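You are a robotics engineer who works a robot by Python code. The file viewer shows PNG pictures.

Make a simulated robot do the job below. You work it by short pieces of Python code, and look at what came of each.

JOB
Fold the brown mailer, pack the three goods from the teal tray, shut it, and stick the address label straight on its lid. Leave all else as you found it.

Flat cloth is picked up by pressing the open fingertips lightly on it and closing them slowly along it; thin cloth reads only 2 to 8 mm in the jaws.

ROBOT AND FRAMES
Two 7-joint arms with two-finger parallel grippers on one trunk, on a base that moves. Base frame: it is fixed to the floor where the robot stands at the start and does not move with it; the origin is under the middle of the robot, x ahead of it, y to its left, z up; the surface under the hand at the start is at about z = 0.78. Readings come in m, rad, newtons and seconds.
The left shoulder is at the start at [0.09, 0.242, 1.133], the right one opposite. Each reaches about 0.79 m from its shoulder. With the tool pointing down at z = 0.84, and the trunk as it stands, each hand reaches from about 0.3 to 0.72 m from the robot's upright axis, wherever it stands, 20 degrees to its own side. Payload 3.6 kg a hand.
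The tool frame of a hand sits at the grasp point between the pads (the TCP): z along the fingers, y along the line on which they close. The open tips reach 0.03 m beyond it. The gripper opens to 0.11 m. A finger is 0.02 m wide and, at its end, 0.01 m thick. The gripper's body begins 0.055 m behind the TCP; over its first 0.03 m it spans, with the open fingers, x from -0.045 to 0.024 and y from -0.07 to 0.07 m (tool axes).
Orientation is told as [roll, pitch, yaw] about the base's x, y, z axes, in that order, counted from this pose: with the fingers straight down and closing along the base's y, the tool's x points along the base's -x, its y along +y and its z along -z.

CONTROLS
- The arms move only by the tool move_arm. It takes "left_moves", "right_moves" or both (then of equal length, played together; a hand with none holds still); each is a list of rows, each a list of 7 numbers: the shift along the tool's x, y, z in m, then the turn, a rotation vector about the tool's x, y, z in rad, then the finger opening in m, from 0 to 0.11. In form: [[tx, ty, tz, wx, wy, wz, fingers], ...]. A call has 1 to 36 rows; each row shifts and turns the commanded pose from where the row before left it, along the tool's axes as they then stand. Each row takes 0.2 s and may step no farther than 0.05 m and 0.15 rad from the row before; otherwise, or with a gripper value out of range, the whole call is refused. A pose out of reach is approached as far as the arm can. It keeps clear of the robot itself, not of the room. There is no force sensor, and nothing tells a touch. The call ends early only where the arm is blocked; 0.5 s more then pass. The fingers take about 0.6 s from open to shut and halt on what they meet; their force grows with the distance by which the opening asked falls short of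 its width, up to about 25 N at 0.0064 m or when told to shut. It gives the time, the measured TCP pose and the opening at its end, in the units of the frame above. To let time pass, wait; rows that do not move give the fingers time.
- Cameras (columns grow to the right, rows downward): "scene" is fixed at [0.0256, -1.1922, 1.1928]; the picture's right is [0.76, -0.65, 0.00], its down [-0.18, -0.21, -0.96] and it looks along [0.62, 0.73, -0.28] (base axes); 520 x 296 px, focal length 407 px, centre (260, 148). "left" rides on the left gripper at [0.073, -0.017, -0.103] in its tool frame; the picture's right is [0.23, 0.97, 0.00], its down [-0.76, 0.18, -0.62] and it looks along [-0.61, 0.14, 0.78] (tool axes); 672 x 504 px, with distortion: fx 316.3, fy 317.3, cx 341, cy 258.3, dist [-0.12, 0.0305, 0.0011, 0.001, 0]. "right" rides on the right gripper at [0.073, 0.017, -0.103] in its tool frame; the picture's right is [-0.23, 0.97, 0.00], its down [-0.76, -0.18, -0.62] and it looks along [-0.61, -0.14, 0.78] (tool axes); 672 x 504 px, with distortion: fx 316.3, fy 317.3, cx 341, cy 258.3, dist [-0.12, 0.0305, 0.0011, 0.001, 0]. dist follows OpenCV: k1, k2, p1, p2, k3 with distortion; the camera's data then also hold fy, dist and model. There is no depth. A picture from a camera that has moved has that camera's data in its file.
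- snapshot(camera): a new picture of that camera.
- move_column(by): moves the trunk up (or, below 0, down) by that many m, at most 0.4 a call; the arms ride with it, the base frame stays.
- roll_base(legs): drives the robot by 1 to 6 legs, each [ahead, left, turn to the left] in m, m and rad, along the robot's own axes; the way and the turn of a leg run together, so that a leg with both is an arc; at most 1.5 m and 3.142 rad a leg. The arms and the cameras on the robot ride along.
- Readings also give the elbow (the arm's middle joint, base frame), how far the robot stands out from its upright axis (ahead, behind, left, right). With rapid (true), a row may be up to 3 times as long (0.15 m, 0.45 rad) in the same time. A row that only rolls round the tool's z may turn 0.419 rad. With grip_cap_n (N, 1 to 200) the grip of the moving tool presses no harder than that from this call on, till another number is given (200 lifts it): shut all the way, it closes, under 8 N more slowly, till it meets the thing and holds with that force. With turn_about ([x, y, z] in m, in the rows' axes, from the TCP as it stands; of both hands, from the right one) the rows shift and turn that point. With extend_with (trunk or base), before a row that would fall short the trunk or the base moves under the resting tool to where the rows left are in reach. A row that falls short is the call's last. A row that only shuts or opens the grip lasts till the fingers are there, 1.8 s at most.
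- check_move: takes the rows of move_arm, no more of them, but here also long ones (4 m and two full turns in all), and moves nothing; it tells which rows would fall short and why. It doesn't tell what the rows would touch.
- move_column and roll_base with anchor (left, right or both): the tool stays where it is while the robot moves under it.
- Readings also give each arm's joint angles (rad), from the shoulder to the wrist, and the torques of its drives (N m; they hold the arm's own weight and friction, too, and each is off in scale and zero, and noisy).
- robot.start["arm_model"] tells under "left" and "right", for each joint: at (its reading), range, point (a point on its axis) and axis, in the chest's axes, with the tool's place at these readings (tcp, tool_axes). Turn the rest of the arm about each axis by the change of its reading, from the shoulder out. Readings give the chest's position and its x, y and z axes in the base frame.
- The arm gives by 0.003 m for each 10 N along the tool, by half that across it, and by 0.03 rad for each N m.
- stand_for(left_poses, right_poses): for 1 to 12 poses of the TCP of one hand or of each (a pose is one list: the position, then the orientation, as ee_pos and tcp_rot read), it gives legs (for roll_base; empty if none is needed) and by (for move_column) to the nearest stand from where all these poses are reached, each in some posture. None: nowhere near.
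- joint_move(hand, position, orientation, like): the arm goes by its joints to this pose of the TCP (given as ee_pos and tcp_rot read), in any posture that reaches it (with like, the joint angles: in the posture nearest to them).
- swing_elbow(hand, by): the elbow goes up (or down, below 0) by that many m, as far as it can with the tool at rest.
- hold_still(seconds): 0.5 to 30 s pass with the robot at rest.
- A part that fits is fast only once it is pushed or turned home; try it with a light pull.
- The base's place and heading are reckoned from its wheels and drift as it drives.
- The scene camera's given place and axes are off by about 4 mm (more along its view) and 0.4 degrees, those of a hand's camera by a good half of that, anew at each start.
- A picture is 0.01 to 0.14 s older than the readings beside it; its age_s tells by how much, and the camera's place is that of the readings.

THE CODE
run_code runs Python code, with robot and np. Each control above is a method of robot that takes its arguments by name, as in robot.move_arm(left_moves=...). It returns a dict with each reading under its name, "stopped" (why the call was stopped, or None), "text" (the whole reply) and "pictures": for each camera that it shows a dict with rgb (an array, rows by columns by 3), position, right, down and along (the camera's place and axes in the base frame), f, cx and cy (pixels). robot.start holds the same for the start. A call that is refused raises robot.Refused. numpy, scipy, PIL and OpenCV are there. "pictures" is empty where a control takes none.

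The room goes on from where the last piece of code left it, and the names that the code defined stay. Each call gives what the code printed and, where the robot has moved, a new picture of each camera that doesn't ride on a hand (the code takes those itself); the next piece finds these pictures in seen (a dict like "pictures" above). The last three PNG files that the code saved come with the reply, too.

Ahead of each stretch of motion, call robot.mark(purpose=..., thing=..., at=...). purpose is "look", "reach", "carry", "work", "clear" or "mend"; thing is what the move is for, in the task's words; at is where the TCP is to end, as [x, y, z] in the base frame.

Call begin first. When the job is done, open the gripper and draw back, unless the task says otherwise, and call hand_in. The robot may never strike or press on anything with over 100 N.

Request:
begin()

```text
The code runs in /workdir/runs/start0.
time_s: 0.0
left_ee_pos: [0.4837, 0.1299, 1.0809]
left_tcp_rot: [-0.001, -0.001, 0.002]
left_gripper_width: 0.1101
left_joint angles: [2.143, 0.567, -1.62, 1.744, 2.599, -2.049, 1.874]
left_joint torques: [18.17, -1.5, 1.85, -2.39, 0.03, 0.03, -0.14]
left_elbow: [0.3521, 0.3851, 1.236]
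right_ee_pos: [0.4, -0.2592, 1.0157]
right_tcp_rot: [0.0, 0.0, -0.001]
right_gripper_width: 0.1102
right_joint angles: [1.936, 1.1, -1.499, 2.232, -2.089, 2.098, -2.71]
right_joint torques: [10.81, -0.49, 5.73, -0.67, 0.03, -0.04, 0.1]
right_elbow: [0.256, -0.5076, 1.1619]
trunk travel left (down, up): [-0.25, 0.513]
robot x, y, heading: [-0.0021, -0.0017, 0.0]
stands out: [0.539, 0.27, 0.448, 0.57]
chest position: [0.0707, 0.0007, 1.1371]
chest axes: [[0.9805, 0.0, -0.1965], [0.0, 1.0, 0.0001], [0.1965, -0.0001, 0.9805]]
at 0 s; pictures: scene
```

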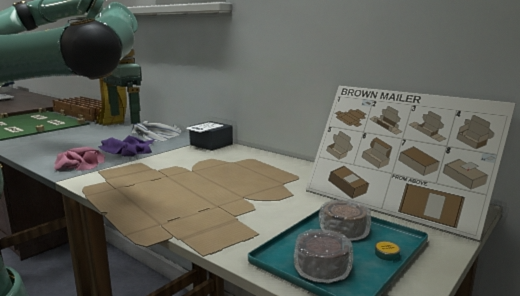

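```python
from PIL import Image
import json
print(robot.start.keys())
print(robot.start['arm_model'])
def save(p,name,scale=1):
    im=Image.fromarray(p['rgb'])
    if scale!=1: im=im.resize((int(im.width*scale),int(im.height*scale)),Image.LANCZOS)
    im.save(name)
P={}
for c in ['scene','left','right']:
    r=robot.snapshot(camera=c)
    print(r.keys())
    P[c]=r['pictures'][c]
    print({k:v for k,v in P[c].items() if k!='rgb'})
save(P['scene'],'s0.png',3)
save(P['left'],'l0.png',2)
save(P['right'],'r0.png',2)
```

```text
dict_keys(['stopped', 'text', 'time_s', 'left_ee_pos', 'left_tcp_rot', 'left_gripper_width', 'left_joint angles', 'left_joint torques', 'left_elbow', 'right_ee_pos', 'right_tcp_rot', 'right_gripper_width', 'right_joint angles', 'right_joint torques', 'right_elbow', 'trunk travel left (down, up)', 'robot x, y, heading', 'stands out', 'chest position', 'chest axes', 'pictures', 'arm_model'])
{'left': {'at': [2.14379, 0.56741, -1.62019, 1.74358, 2.59827, -2.04971, 1.87448], 'range': [[-1.15192, 2.96706], [-0.40143, 2.56563], [-2.56563, 2.56563], [0.03491, 2.51327], [-2.86234, 2.86234], [-2.86234, 2.86234], [-3.00197, 3.00197]], 'point': [[0.0193, 0.1738, 0.0002], [0.0193, 0.2418, 0.0002], [0.0856, 0.2921, 0.043], [0.2542, 0.3849, 0.1502], [0.3091, 0.3111, 0.18], [0.3774, 0.1305, 0.2128], [0.3882, 0.1305, 0.1589]], 'axis': [[0.0, -1.0, 0.0001], [-0.5427, 0.0001, 0.8399], [-0.7084, -0.5374, -0.4576], [0.5197, 0.0416, -0.8533], [-0.3487, 0.9222, -0.1674], [-0.9088, 0.2582, 0.3278], [-0.1966, 0.0002, 0.9805]], 'slides': [False, False, False, False, False, False, False], 'tcp': [0.4148, 0.1305, 0.0265], 'tool_axes': [[-0.9805, -0.001, -0.1966], [-0.0009, 1.0, -0.0004], [0.1966, -0.0002, -0.9805]]}, 'right': {'at': [1.93592, 1.09938, -1.49837, 2.23158, -2.08881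, 2.09771, -2.7098], 'range': [[-1.15192, 2.96706], [-0.40143, 2.56563], [-2.56563, 2.56563], [0.03491, 2.51327], [-2.86234, 2.86234], [-2.86234, 2.86234], [-3.00197, 3.00197]], 'point': [[0.0193, -0.1736, 0.0002], [0.0193, -0.2416, 0.0002], [0.059, -0.325, 0.0154], [0.1751, -0.5064, 0.0621], [0.2337, -0.4354, 0.0916], [0.307, -0.2583, 0.1316], [0.3178, -0.2583, 0.0777]], 'axis': [[0.0, -1.0, 0.0001], [0.3576, -0.0001, -0.9339], [0.4241, -0.8909, 0.1625], [-0.4168, -0.0328, 0.9084], [0.3744, 0.9044, 0.2044], [-0.2571, 0.7864, -0.5616], [0.1964, 0.0, -0.9805]], 'slides': [False, False, False, False, False, False, False], 'tcp': [0.3444, -0.2583, -0.0547], 'tool_axes': [[-0.9805, 0.0, -0.1964], [0.0, 1.0, 0.0], [0.1964, 0.0, -0.9805]]}}
dict_keys(['stopped', 'text', 'taken', 'pictures'])
{'position': array([ 0.0256, -1.1922,  1.1928]), 'right': array([ 0.761 , -0.6487,  0.    ]), 'down': array([-0.1805, -0.2118, -0.9605]), 'along': array([ 0.6231,  0.731 , -0.2782]), 'f': 406.6, 'cx': 260.0, 'cy': 148.0, 'age_s': 0.069}
dict_keys(['stopped', 'text', 'taken', 'pictures'])
{'position': array([0.4108, 0.1121, 1.1835]), 'right': array([-2.280e-01,  9.736e-01,  5.000e-04]), 'down': array([0.7611, 0.1779, 0.6238]), 'along': array([ 0.6072,  0.1426, -0.7816]), 'f': 316.3, 'cx': 341.0, 'cy': 258.3, 'fy': 317.3, 'dist': array([-0.12  ,  0.0305,  0.0011,  0.001 ,  0.    ]), 'model': 'radial', 'age_s': 0.096}
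dict_keys(['stopped', 'text', 'taken', 'pictures'])
{'position': array([ 0.3259, -0.2411,  1.1163]), 'right': array([ 2.269e-01,  9.739e-01, -2.000e-04]), 'down': array([ 0.7617, -0.1774,  0.6232]), 'along': array([ 0.6069, -0.1416, -0.7821]), 'f': 316.3, 'cx': 341.0, 'cy': 258.3, 'fy': 317.3, 'dist': array([-0.12  ,  0.0305,  0.0011,  0.001 ,  0.    ]), 'model': 'radial', 'age_s': 0.088}
at 0 s; pictures: s0.png, l0.png, r0.png
```

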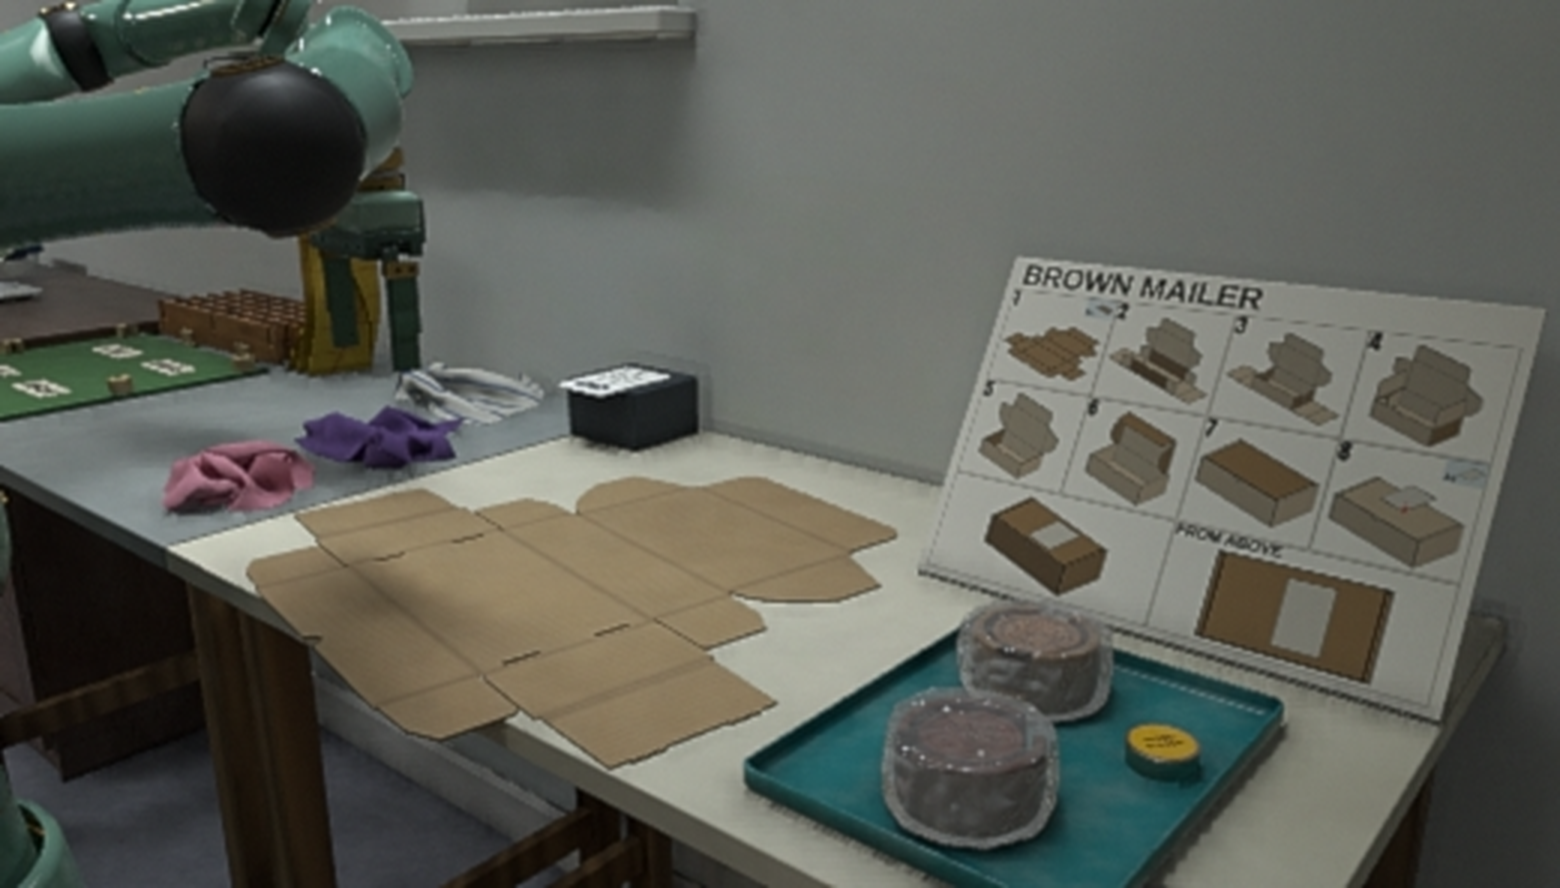

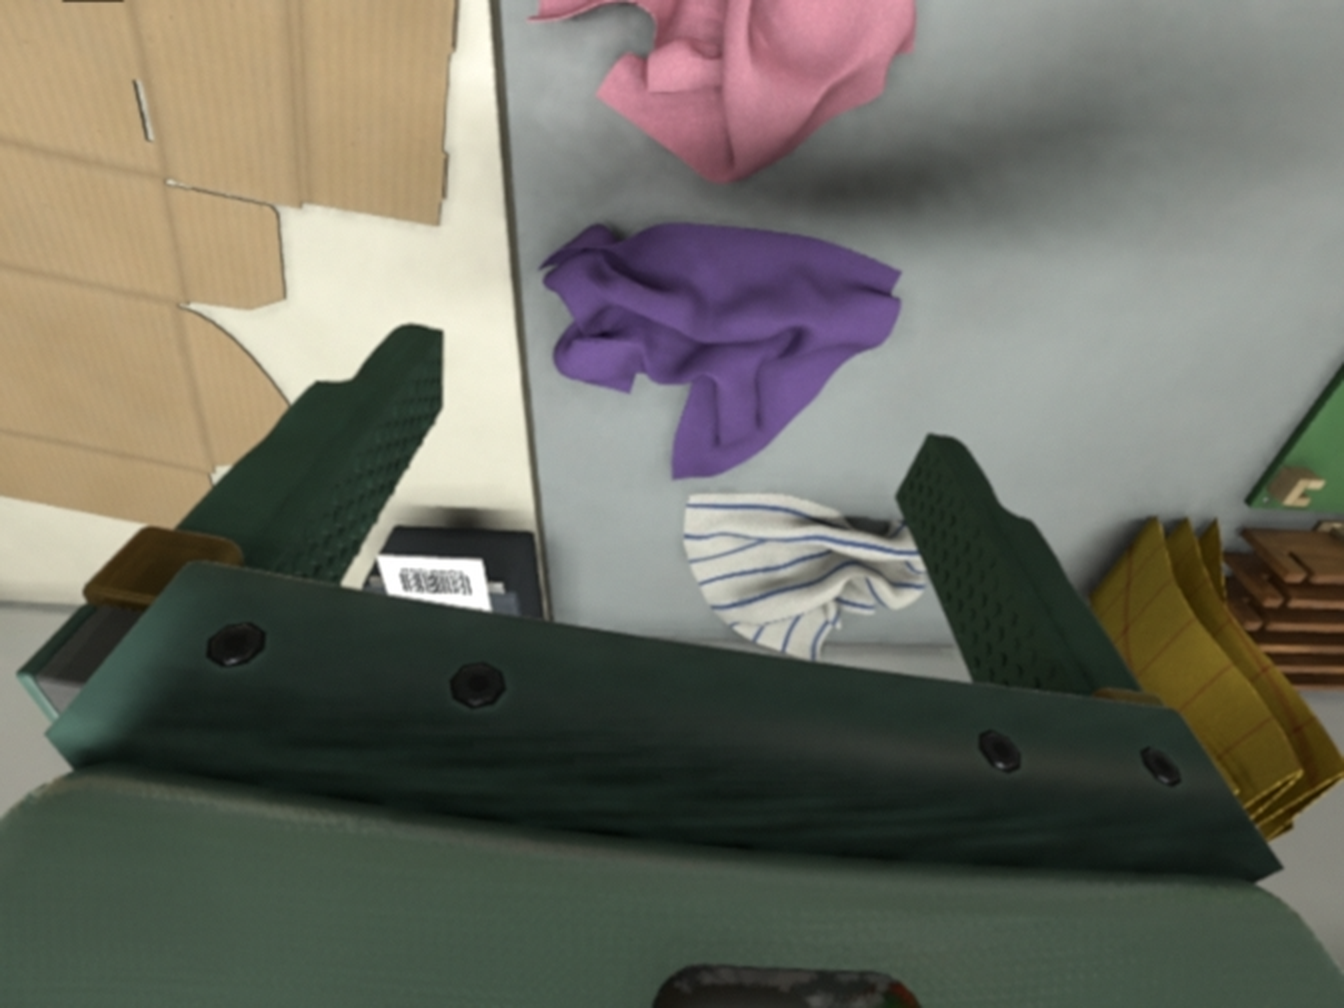

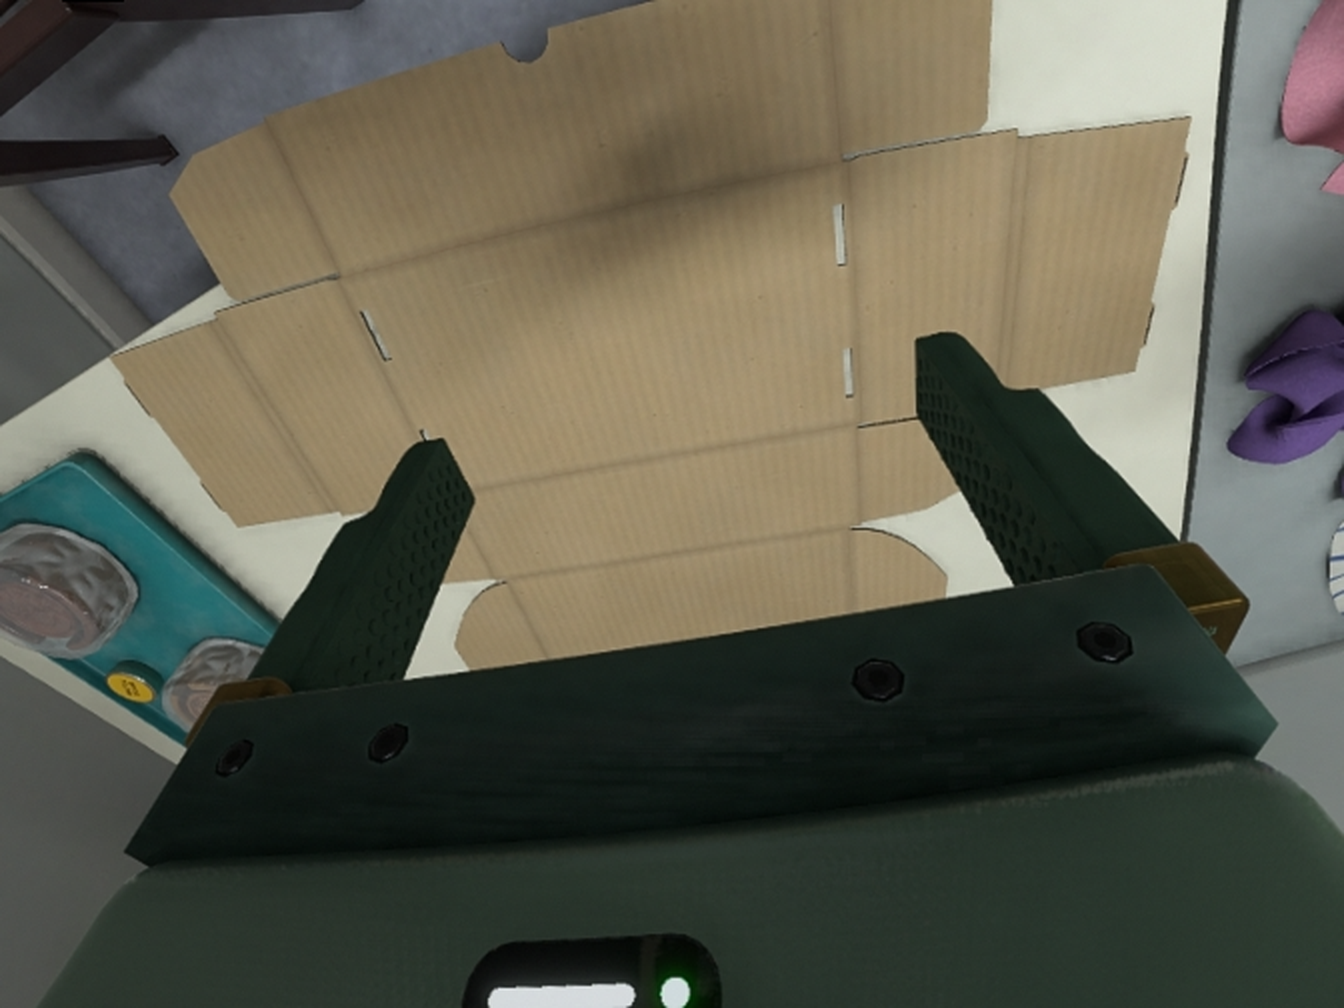

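```python
import cv2
from scipy.spatial.transform import Rotation as Rot
def proj(p,X):
    X=np.atleast_2d(np.asarray(X,float))-p['position']
    x=X@p['right'];y=X@p['down'];z=X@p['along']
    z=np.where(z<1e-4,1e-4,z)
    x=x/z;y=y/z
    if 'dist' in p:
        k1,k2,p1,p2,k3=p['dist'];r2=x*x+y*y
        f=1+k1*r2+k2*r2*r2+k3*r2**3
        x,y=x*f+2*p1*x*y+p2*(r2+2*x*x), y*f+p1*(r2+2*y*y)+2*p2*x*y
    return np.stack([p['cx']+p['f']*x,p['cy']+p.get('fy',p['f'])*y],-1)
def ray(p,u,v):
    x=(u-p['cx'])/p['f'];y=(v-p['cy'])/p.get('fy',p['f'])
    if 'dist' in p:
        k1,k2,p1,p2,k3=p['dist'];x0,y0=x,y
        for i in range(50):
            r2=x*x+y*y;f=1+k1*r2+k2*r2*r2+k3*r2**3
            x=(x0-(2*p1*x*y+p2*(r2+2*x*x)))/f;y=(y0-(p1*(r2+2*y*y)+2*p2*x*y))/f
    d=p['right']*x+p['down']*y+p['along']
    return d/np.linalg.norm(d)
def onz(p,u,v,z):
    d=ray(p,u,v);return p['position']+d*(z-p['position'][2])/d[2]
def tri(obs):
    A=np.zeros((3,3));b=np.zeros(3)
    for p,u,v in obs:
        d=ray(p,u,v);M=np.eye(3)-np.outer(d,d);A+=M;b+=M@p['position']
    X=np.linalg.solve(A,b)
    return X,[np.round(proj(p,X)[0]-[u,v],1) for p,u,v in obs]
def ortho(p,z,x0,x1,y0,y1,res=0.001,grid=0.05):
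    xs=np.arange(x1,x0,-res);ys=np.arange(y1,y0,-res)
    XX,YY=np.meshgrid(xs,ys,indexing='ij')
    uv=proj(p,np.stack([XX.ravel(),YY.ravel(),np.full(XX.size,z)],-1)).astype(np.float32)
    im=cv2.remap(p['rgb'],uv[:,0].reshape(XX.shape),uv[:,1].reshape(XX.shape),cv2.INTER_CUBIC)
    im=np.ascontiguousarray(im)
    if grid:
        for x in np.arange(np.ceil(x0/grid)*grid,x1,grid):
            r=int(round((x1-x)/res));cv2.line(im,(0,r),(12,r),(255,0,0),1);cv2.putText(im,'%.2f'%x,(14,r+4),0,0.4,(255,0,0),1)
            for y in np.arange(np.ceil(y0/grid)*grid,y1,grid):
                c=int(round((y1-y)/res));cv2.circle(im,(c,r),1,(255,0,0),-1)
        for y in np.arange(np.ceil(y0/grid)*grid,y1,grid):
            c=int(round((y1-y)/res));cv2.line(im,(c,0),(c,12),(255,0,0),1);cv2.putText(im,'%.2f'%y,(c-18,24),0,0.4,(255,0,0),1)
    return im
Image.fromarray(ortho(P['right'],0.782,0.2,0.9,-0.9,0.2,0.0008)).save('or.png')
Image.fromarray(ortho(P['scene'],0.782,0.2,0.9,-0.9,0.2,0.0008)).save('os.png')
# card
src=np.float32([[1017,257],[1547,309],[1442,718],[919,570]])/3
M=cv2.getPerspectiveTransform(src,np.float32([[0,0],[1500,0],[1500,1100],[0,1100]]))
ims=[robot.snapshot(camera='scene')['pictures']['scene']['rgb'].astype(float) for i in range(6)]
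avg=np.mean(ims,0).astype(np.uint8)
Image.fromarray(cv2.warpPerspective(avg,M,(1500,1100),flags=cv2.INTER_LANCZOS4)).save('card.png')
```

```text
at 0 s; pictures: or.png, os.png, card.png
```

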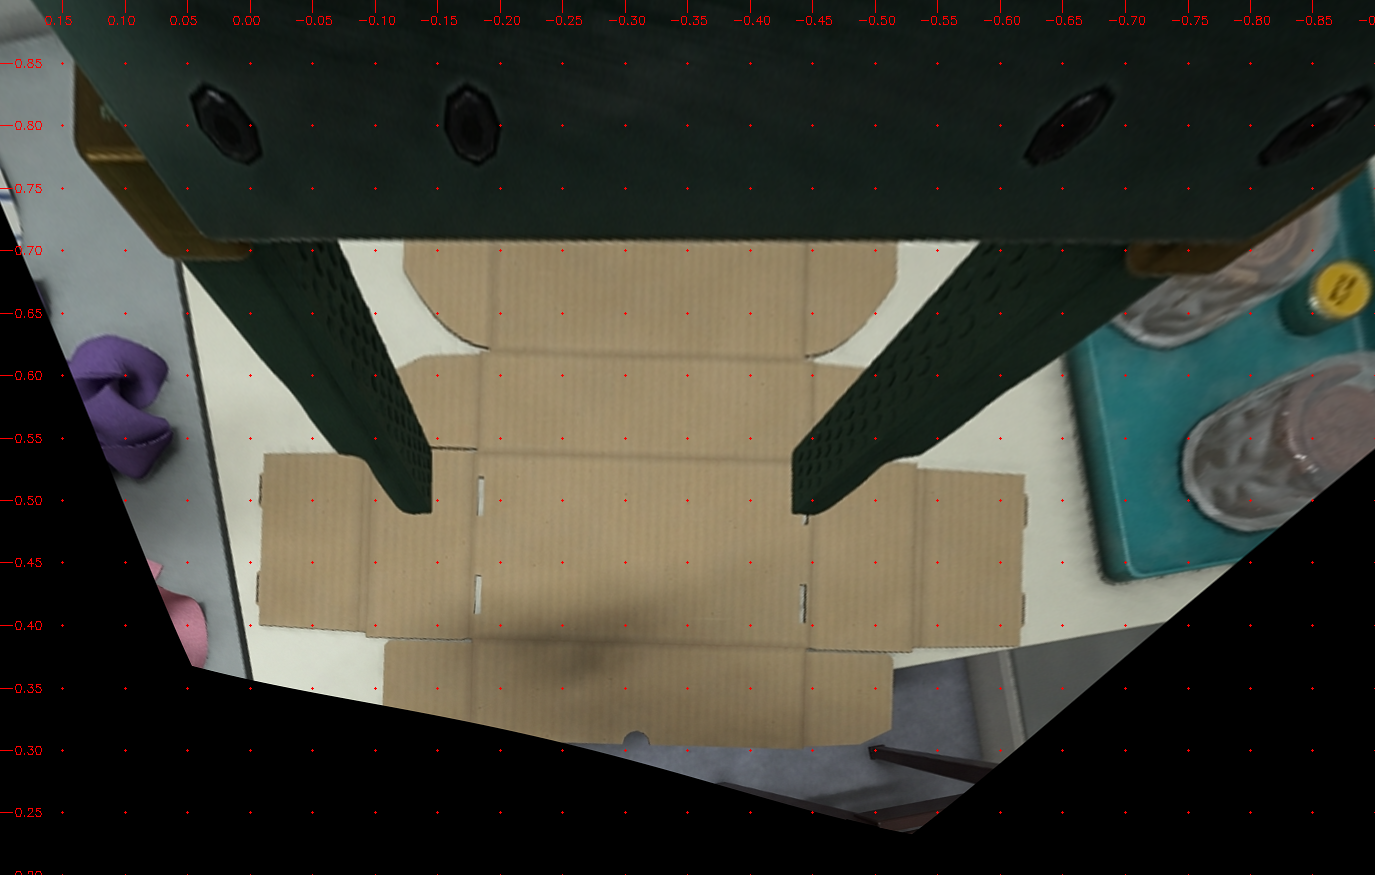

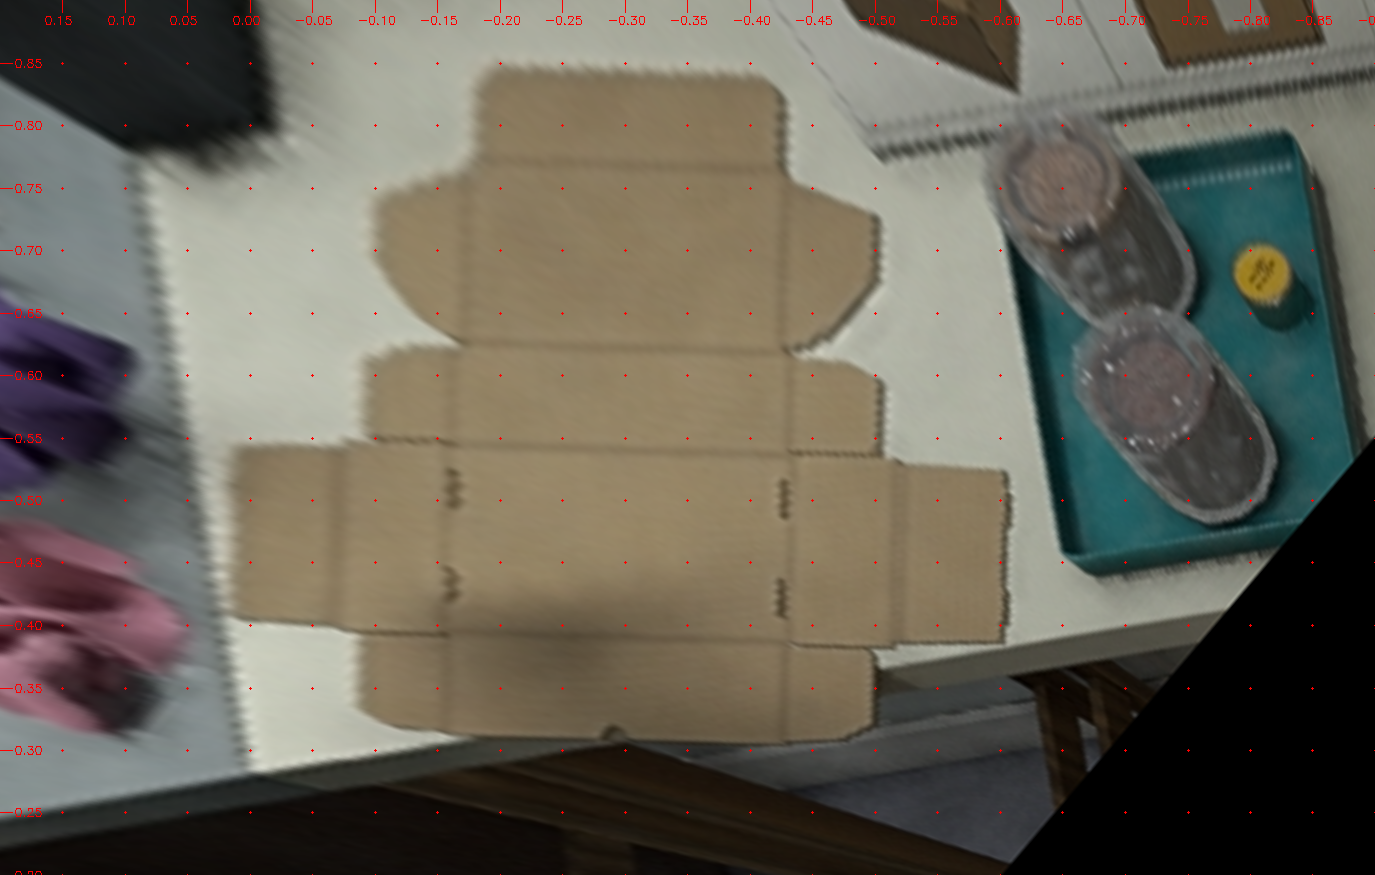

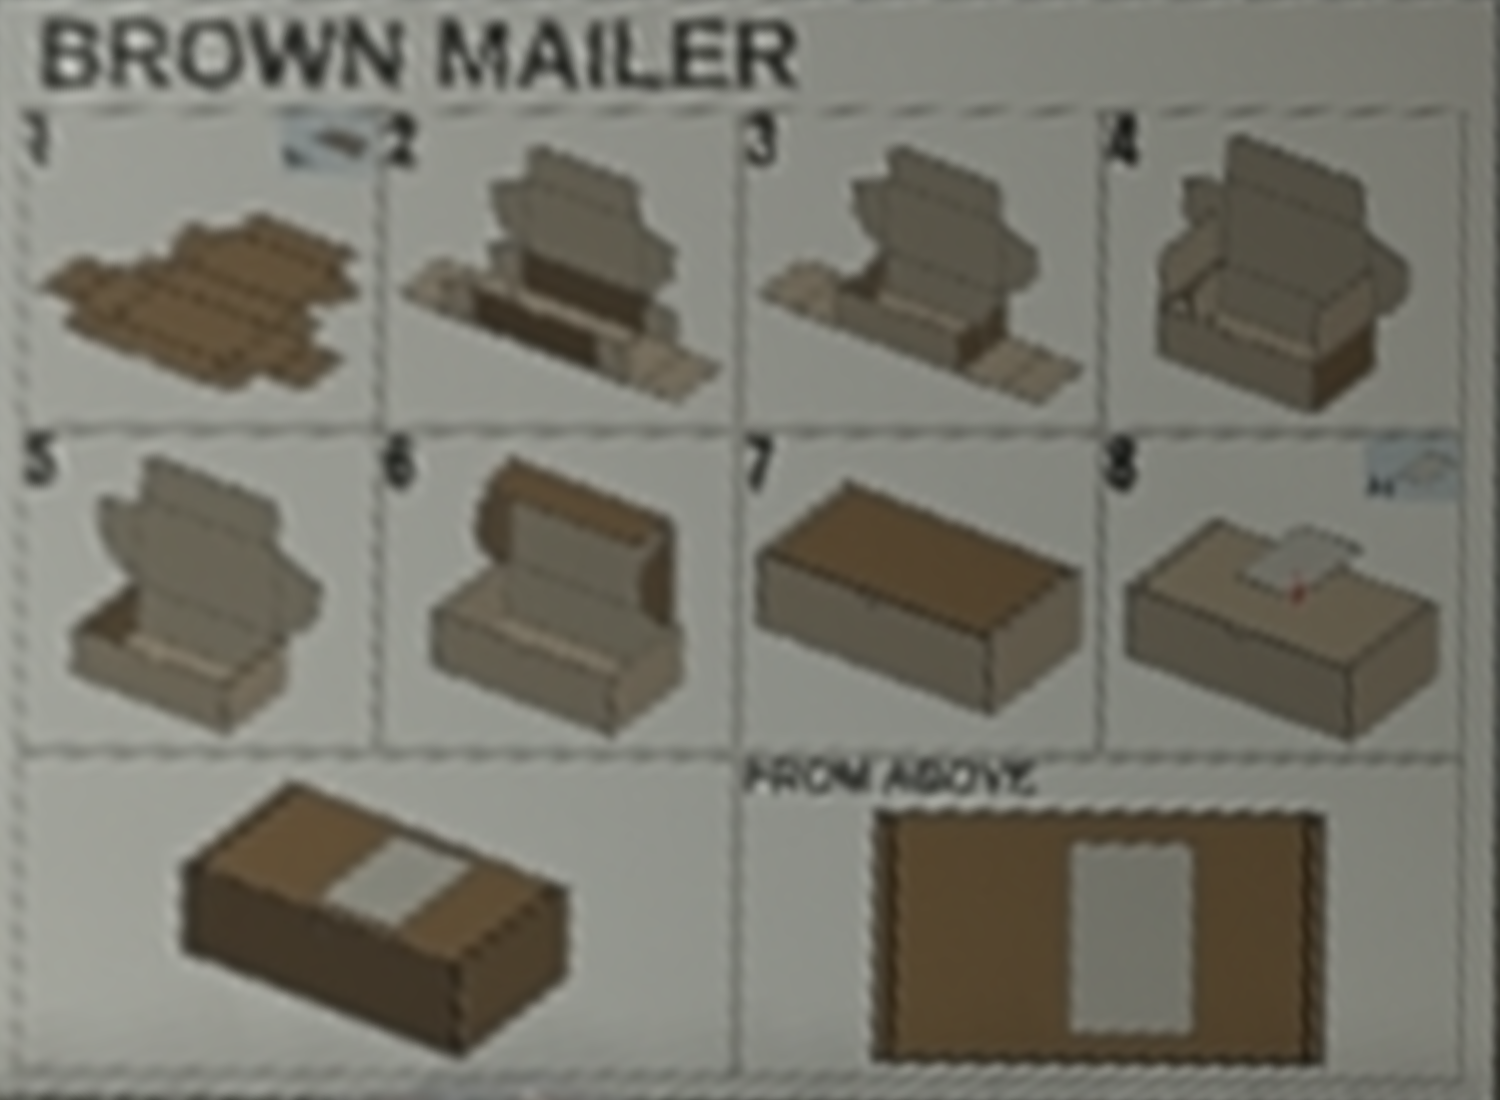

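```python
def avgsnap(c,n=5):
    ps=[robot.snapshot(camera=c)['pictures'][c] for i in range(n)]
    p=dict(ps[-1]);p['rgb']=np.mean([q['rgb'].astype(float) for q in ps],0).round().astype(np.uint8);return p
def crop(p,u0,v0,u1,v1,s,name=None,pts=None,lines=None,step=None,gain=1.0):
    rgb=p['rgb']
    M=np.float32([[s,0,-(u0)*s],[0,s,-(v0)*s]])
    im=cv2.warpAffine(rgb,M,(int((u1-u0)*s),int((v1-v0)*s)),flags=cv2.INTER_CUBIC)
    if gain!=1: im=np.clip(im.astype(float)*gain,0,255).astype(np.uint8)
    step=step or (10 if s>=5 else 20 if s>=3 else 50)
    for u in range(int(np.ceil(u0/step)*step),int(u1),step):
        c=int((u-u0)*s);cv2.line(im,(c,0),(c,8),(255,0,0),1);cv2.putText(im,str(u),(c-12,20),0,0.4,(255,0,0),1)
    for v in range(int(np.ceil(v0/step)*step),int(v1),step):
        r=int((v-v0)*s);cv2.line(im,(0,r),(8,r),(255,0,0),1);cv2.putText(im,str(v),(10,r+4),0,0.4,(255,0,0),1)
    if pts is not None:
        for q in proj(p,pts):
            cv2.circle(im,(int(round((q[0]-u0)*s)),int(round((q[1]-v0)*s))),2,(0,255,255),-1)
    if lines is not None:
        for L in lines:
            L=np.asarray(L,float)
            D=np.concatenate([np.linspace(L[i],L[i+1],12) for i in range(len(L)-1)])
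            if ((D-p['position'])@p['along']).min()<0.01: continue
            q=(proj(p,D)-[u0,v0])*s
            if np.abs(q).max()>1e4: continue
            cv2.polylines(im,[np.round(q*16).astype(np.int32)],False,(0,255,255),1,cv2.LINE_AA,4)
    if name: Image.fromarray(im).save(name)
    return im
for c in ['scene','left','right']: P[c]=avgsnap(c)
P0=dict(P)
crop(P['scene'],70,140,310,270,6,'a.png',gain=1.3)
crop(P['right'],40,0,340,340,4,'b.png')
crop(P['right'],340,0,640,320,4,'c.png')
```

```text
at 0 s; pictures: a.png, b.png, c.png
```

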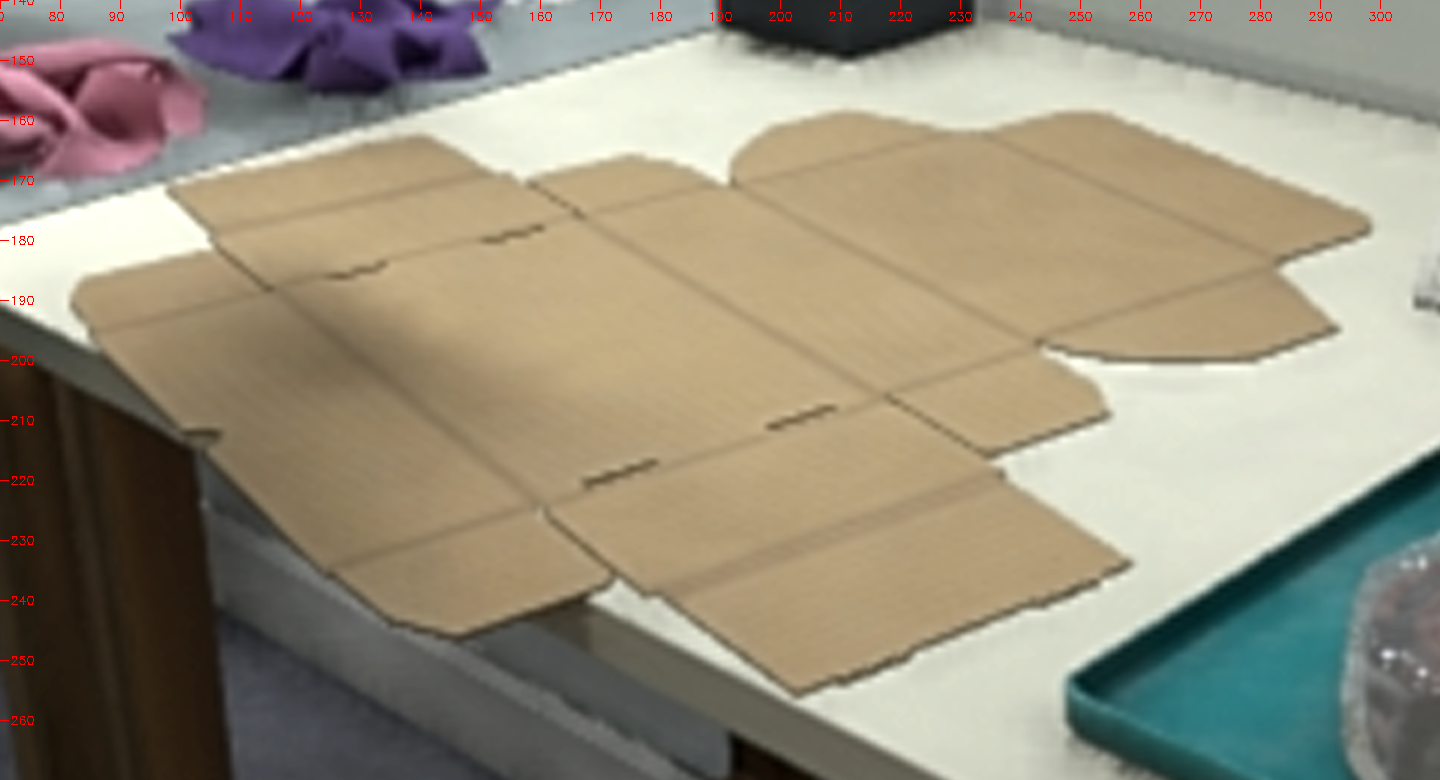

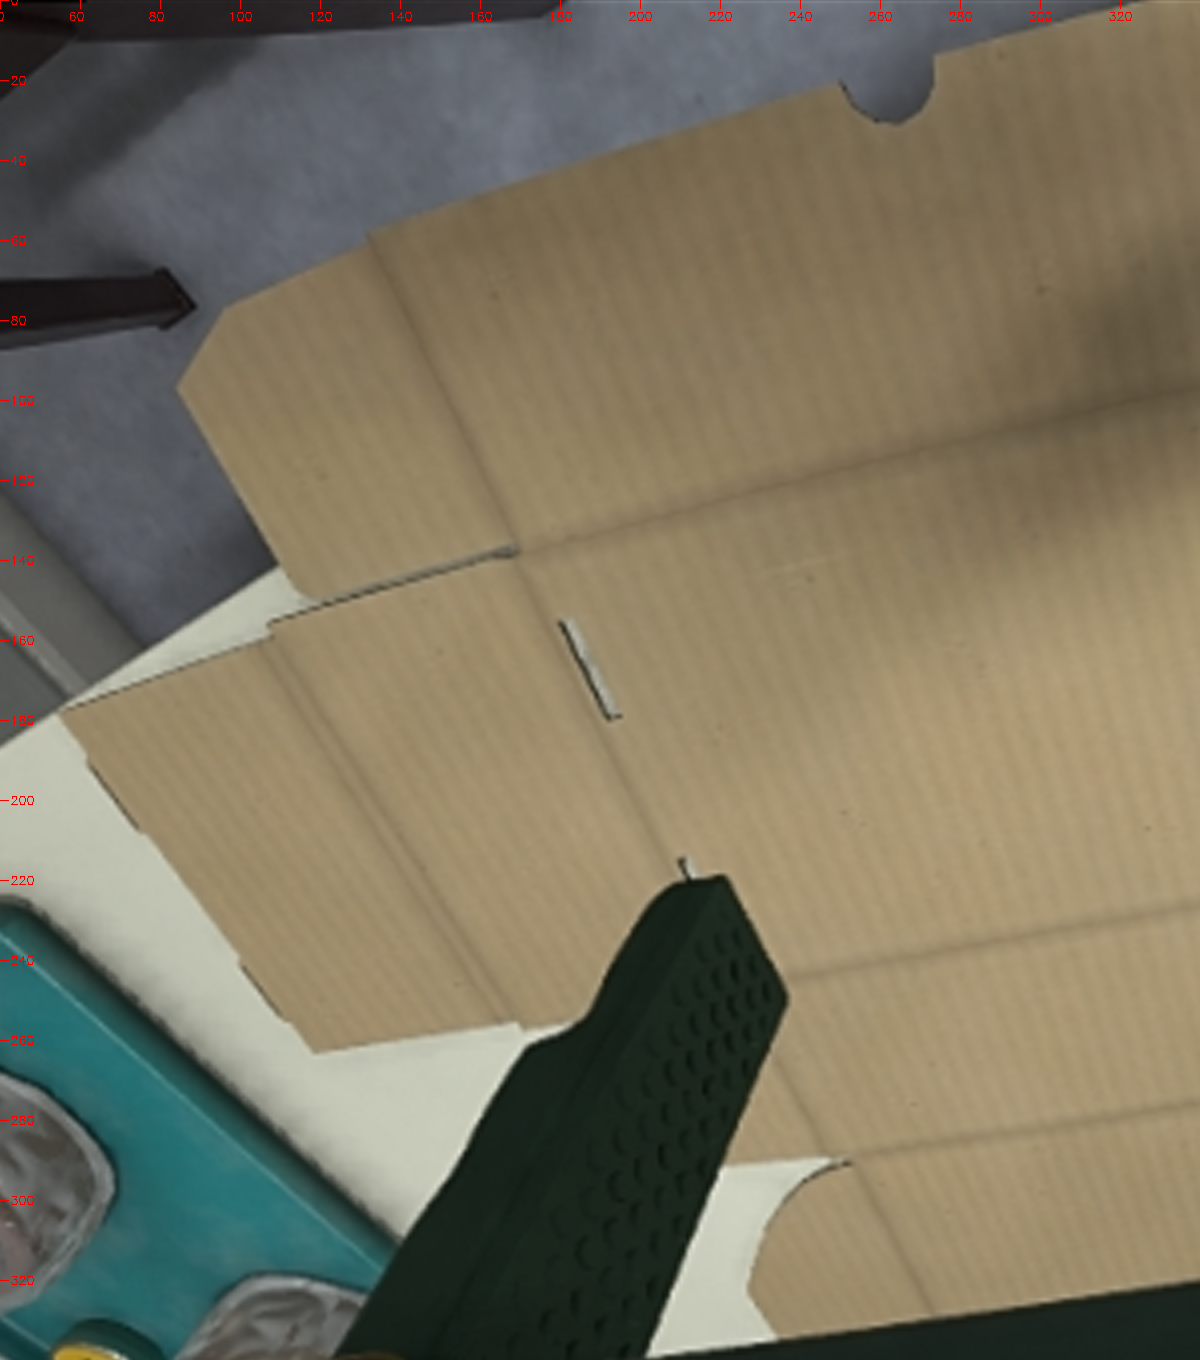

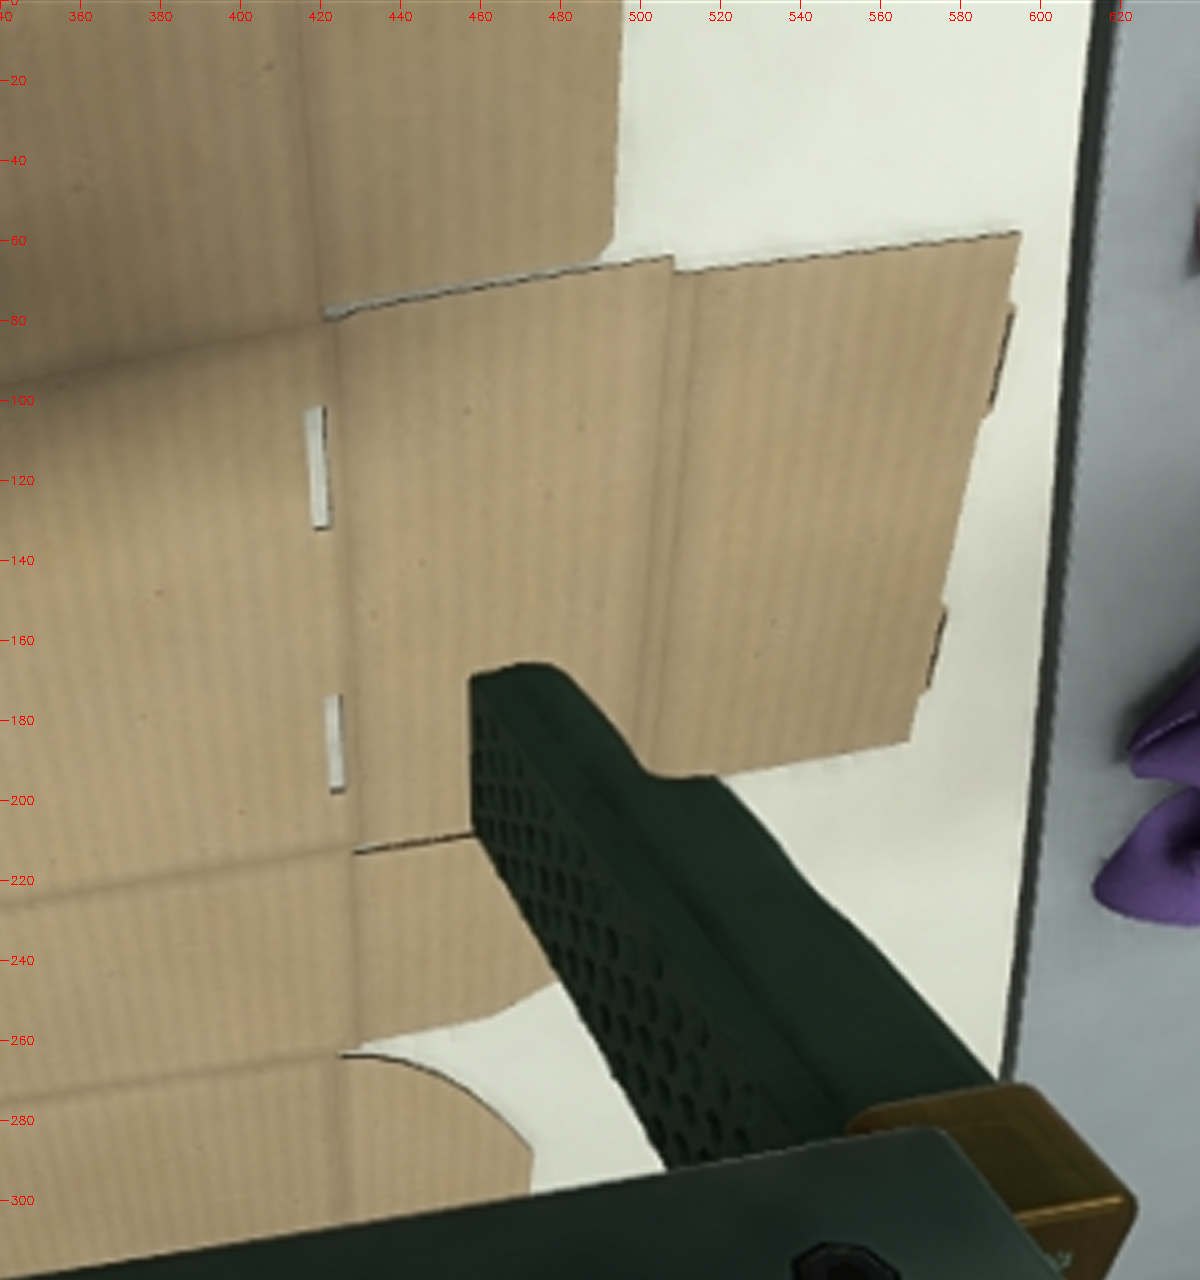

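```python
crop(P['left'],0,0,280,320,4,'a.png')
crop(P['left'],160,240,300,330,9,'b.png')
crop(P['scene'],170,105,250,160,14,'c.png',gain=1.3)
```

```text
at 0 s; pictures: a.png, b.png, c.png
```

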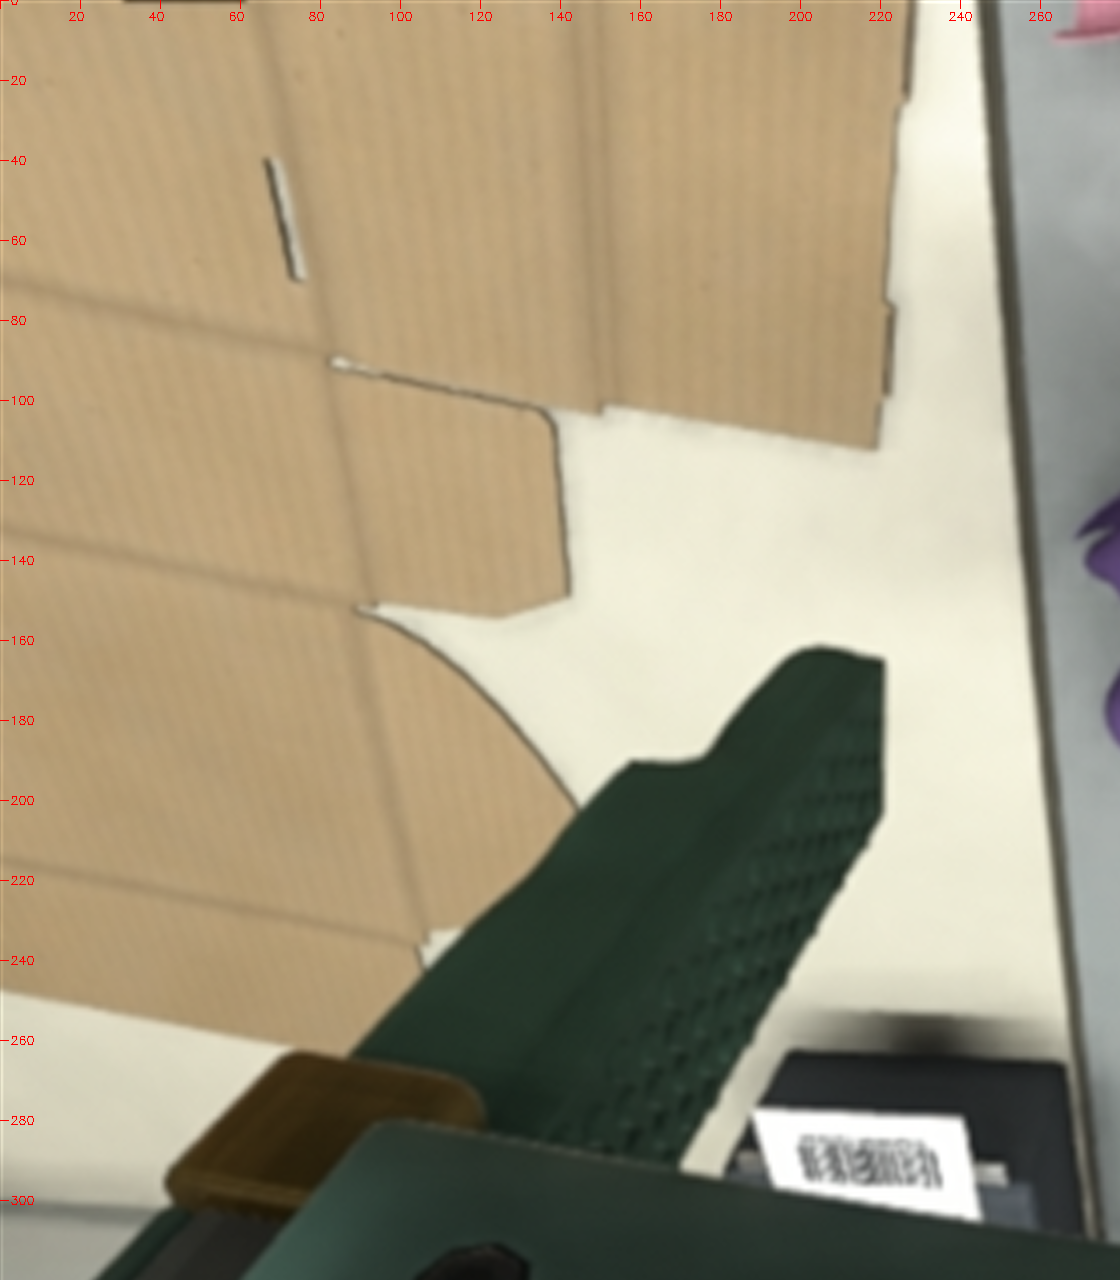

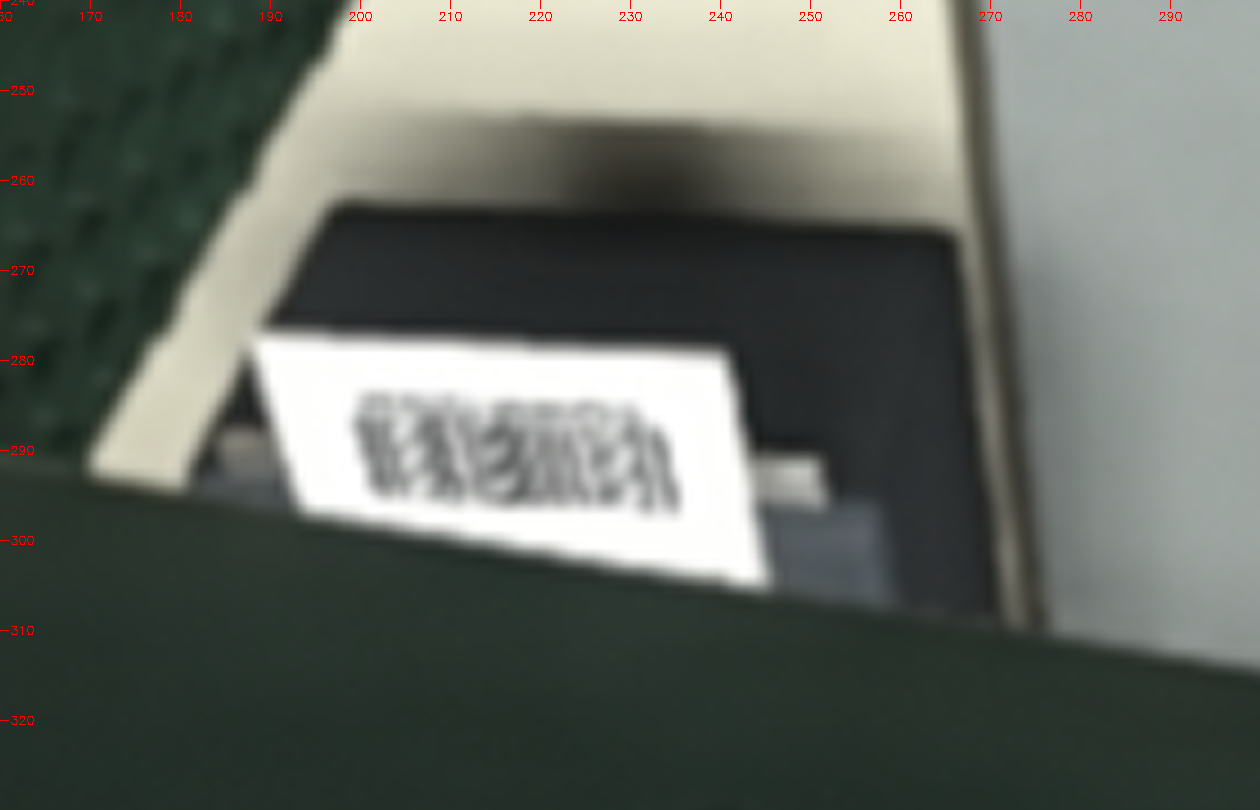

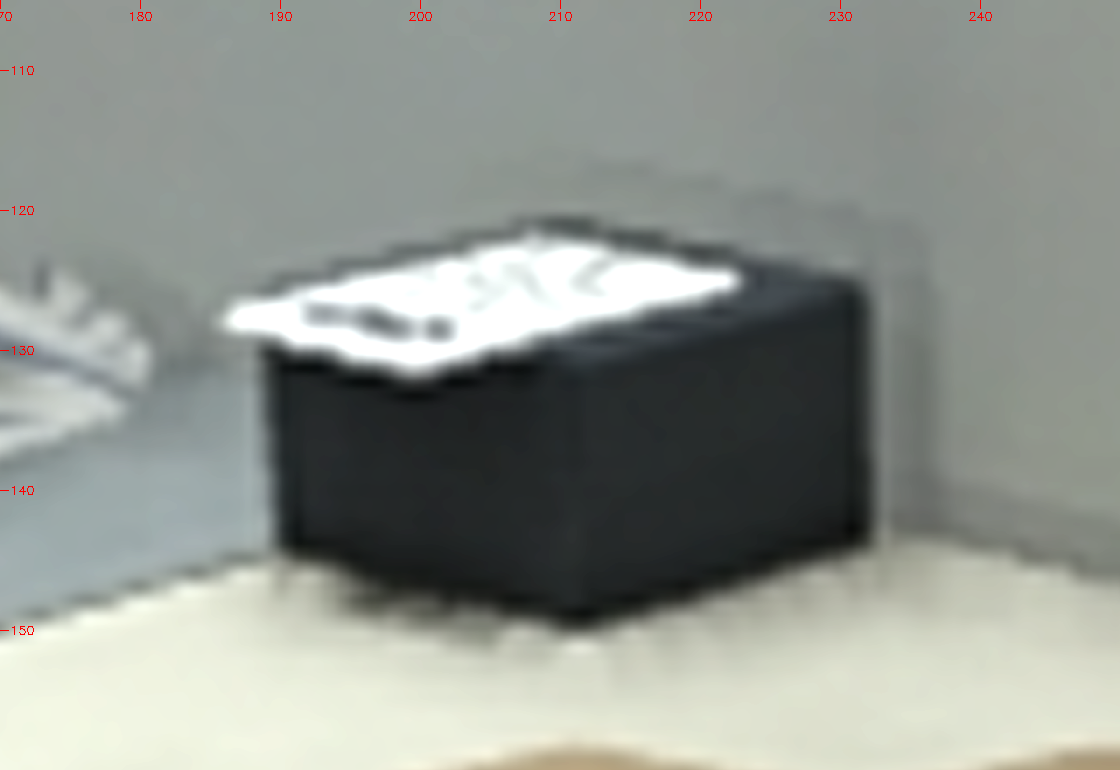

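```python
L,R_,S=P0['left'],P0['right'],P0['scene']
F={
'slotLB_n':dict(r=(423.3,173.5),l=(68,39.5),s=(150.5,180.2)),
'slotLB_f':dict(r=(424.5,197.5),l=(74.5,70),s=(160.5,177.8)),
'innerL_far':dict(r=(567.3,185),l=(219.5,112.5),s=(140.5,162.3)),
'innerL_near':dict(r=(594.8,57.8),s=(97.5,171.3)),
'earLB_top':dict(r=(462,254),l=(125,154.3),s=(176,166)),
'lidLcorner':dict(r=(425,263.5),l=(88.5,152),s=(191.5,171)),
'innerR_near':dict(r=(55,177),s=(203,255.5)),
'innerR_far':dict(r=(118.5,263),s=(258.5,234)),
'slotRF_n':dict(r=(181.5,155),s=(167.3,220.5)),
'slotRF_f':dict(r=(193.5,179.5),s=(179.5,217)),
'slotLF_n':dict(r=(418.7,101.5),s=(125,186.3)),
'slotLF_f':dict(r=(420.5,132),s=(134.3,183.8)),
'earRF1':dict(r=(84.3,97),s=(146.5,246)),
'earRF2':dict(r=(96,77),s=(135,244)),
'earRF3':dict(r=(132,58),s=(124.5,235.3)),
'baseFR':dict(r=(169.5,138.5),s=(159.5,224.5)),
'baseFL':dict(r=(421.5,79.5),s=(115.5,188)),
'baseBL':dict(r=(428.5,212.5),l=(82,90),s=(167.5,176)),
'lidRcorner':dict(r=(253,290.5),s=(243,197)),
'outerR_near':dict(r=(107,155.5),s=(178,239)),
'outerR_far':dict(r=(171,257.3),s=(237,218.5)),
'outerL_near':dict(r=(508,63.8),s=(105,180)),
'wingLtop':dict(l=(106.5,236),s=(232,162)),
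}
C={'l':L,'r':R_,'s':S}
for k,f in F.items():
    if 'l' in f and 'r' in f:
        X,e=tri([(C[c],*f[c]) for c in 'lr']);print(k,'LR',X.round(4),e)
from scipy.optimize import least_squares
def adj(p,d):
    q=dict(p);Rm=Rot.from_rotvec(d[3:]).as_matrix()
    q['position']=p['position']+d[:3]
    for k in ['right','down','along']: q[k]=Rm@p[k]
    return q
keys=list(F)
X0=np.array([tri([(C[c],*F[k][c]) for c in F[k]])[0] for k in keys])
flat=[i for i,k in enumerate(keys) if k.startswith('slot') or k.startswith('base')]
def res(v):
    cs={c:adj(C[c],v[6*i:6*i+6]) for i,c in enumerate('lrs')}
    X=v[18:].reshape(-1,3);r=[]
    for i,k in enumerate(keys):
        for c in F[k]: r+=list((proj(cs[c],X[i])[0]-F[k][c])/0.5)
    r+=list(v[0:3]/0.002)+list(v[3:6]/0.004)+list(v[6:9]/0.002)+list(v[9:12]/0.004)+list(v[12:15]/0.005)+list(v[15:18]/0.007)
    r+=list((X[flat,2]-X[flat,2].mean())/0.0003)
    return np.array(r)
o=least_squares(res,np.r_[np.zeros(18),X0.ravel()])
print(o.cost,o.x[:18].reshape(3,6).round(4))
for k,x in zip(keys,o.x[18:].reshape(-1,3)): print(k,x.round(4))
dS=o.x[12:18];S1=adj(S,dS)
```

```text
slotLB_n LR [ 0.4843 -0.1843  0.7875] [array([-0.1,  0.3]), array([ 0. , -0.4])]
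slotLB_f LR [ 0.5151 -0.1852  0.7871] [array([-0. ,  0.1]), array([ 0. , -0.2])]
innerL_far LR [ 0.5347 -0.0119  0.784 ] [array([-0.3,  0.8]), array([ 0.2, -0.9])]
earLB_top LR [ 0.6125 -0.1406  0.7847] [array([-0.1,  0.2]), array([ 0. , -0.2])]
lidLcorner LR [ 0.6172 -0.1915  0.7863] [array([ 0.2, -0.3]), array([-0.1,  0.3])]
baseBL LR [ 0.5367 -0.1819  0.7866] [array([-0.1,  0.2]), array([ 0. , -0.2])]
71.740049656235 [[ 0.0008 -0.0016 -0.0028  0.0013 -0.0009 -0.0026]
 [-0.0005  0.0021  0.0013  0.0003 -0.0002  0.0049]
 [-0.0017 -0.003   0.0093 -0.0062  0.0032 -0.0006]]
slotLB_n [ 0.4837 -0.1818  0.789 ]
slotLB_f [ 0.5141 -0.1826  0.789 ]
innerL_far [ 0.5325 -0.0108  0.7882]
innerL_near [ 0.3975 -0.0082  0.7881]
earLB_top [ 0.6063 -0.1364  0.7919]
lidLcorner [ 0.6145 -0.1883  0.7896]
innerR_near [ 0.3835 -0.6071  0.7865]
innerR_far [ 0.5191 -0.6115  0.7869]
slotRF_n [ 0.4015 -0.4354  0.7889]
slotRF_f [ 0.4314 -0.4362  0.7888]
slotLF_n [ 0.4073 -0.1797  0.7889]
slotLF_f [ 0.4373 -0.1806  0.789 ]
earRF1 [ 0.3181 -0.5066  0.7875]
earRF2 [ 0.3056 -0.4829  0.7865]
earRF3 [ 0.302  -0.4368  0.7875]
baseFR [ 0.3812 -0.4393  0.7888]
baseFL [ 0.3872 -0.175   0.7889]
baseBL [ 0.5356 -0.1792  0.7889]
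lidRcorner [ 0.6134 -0.4379  0.7861]
outerR_near [ 0.3787 -0.5223  0.7875]
outerR_far [ 0.5278 -0.5258  0.7874]
outerL_near [ 0.3888 -0.0919  0.787 ]
wingLtop [ 0.7585 -0.1961  0.7867]
at 0 s; pictures: none, as the robot has not moved
```

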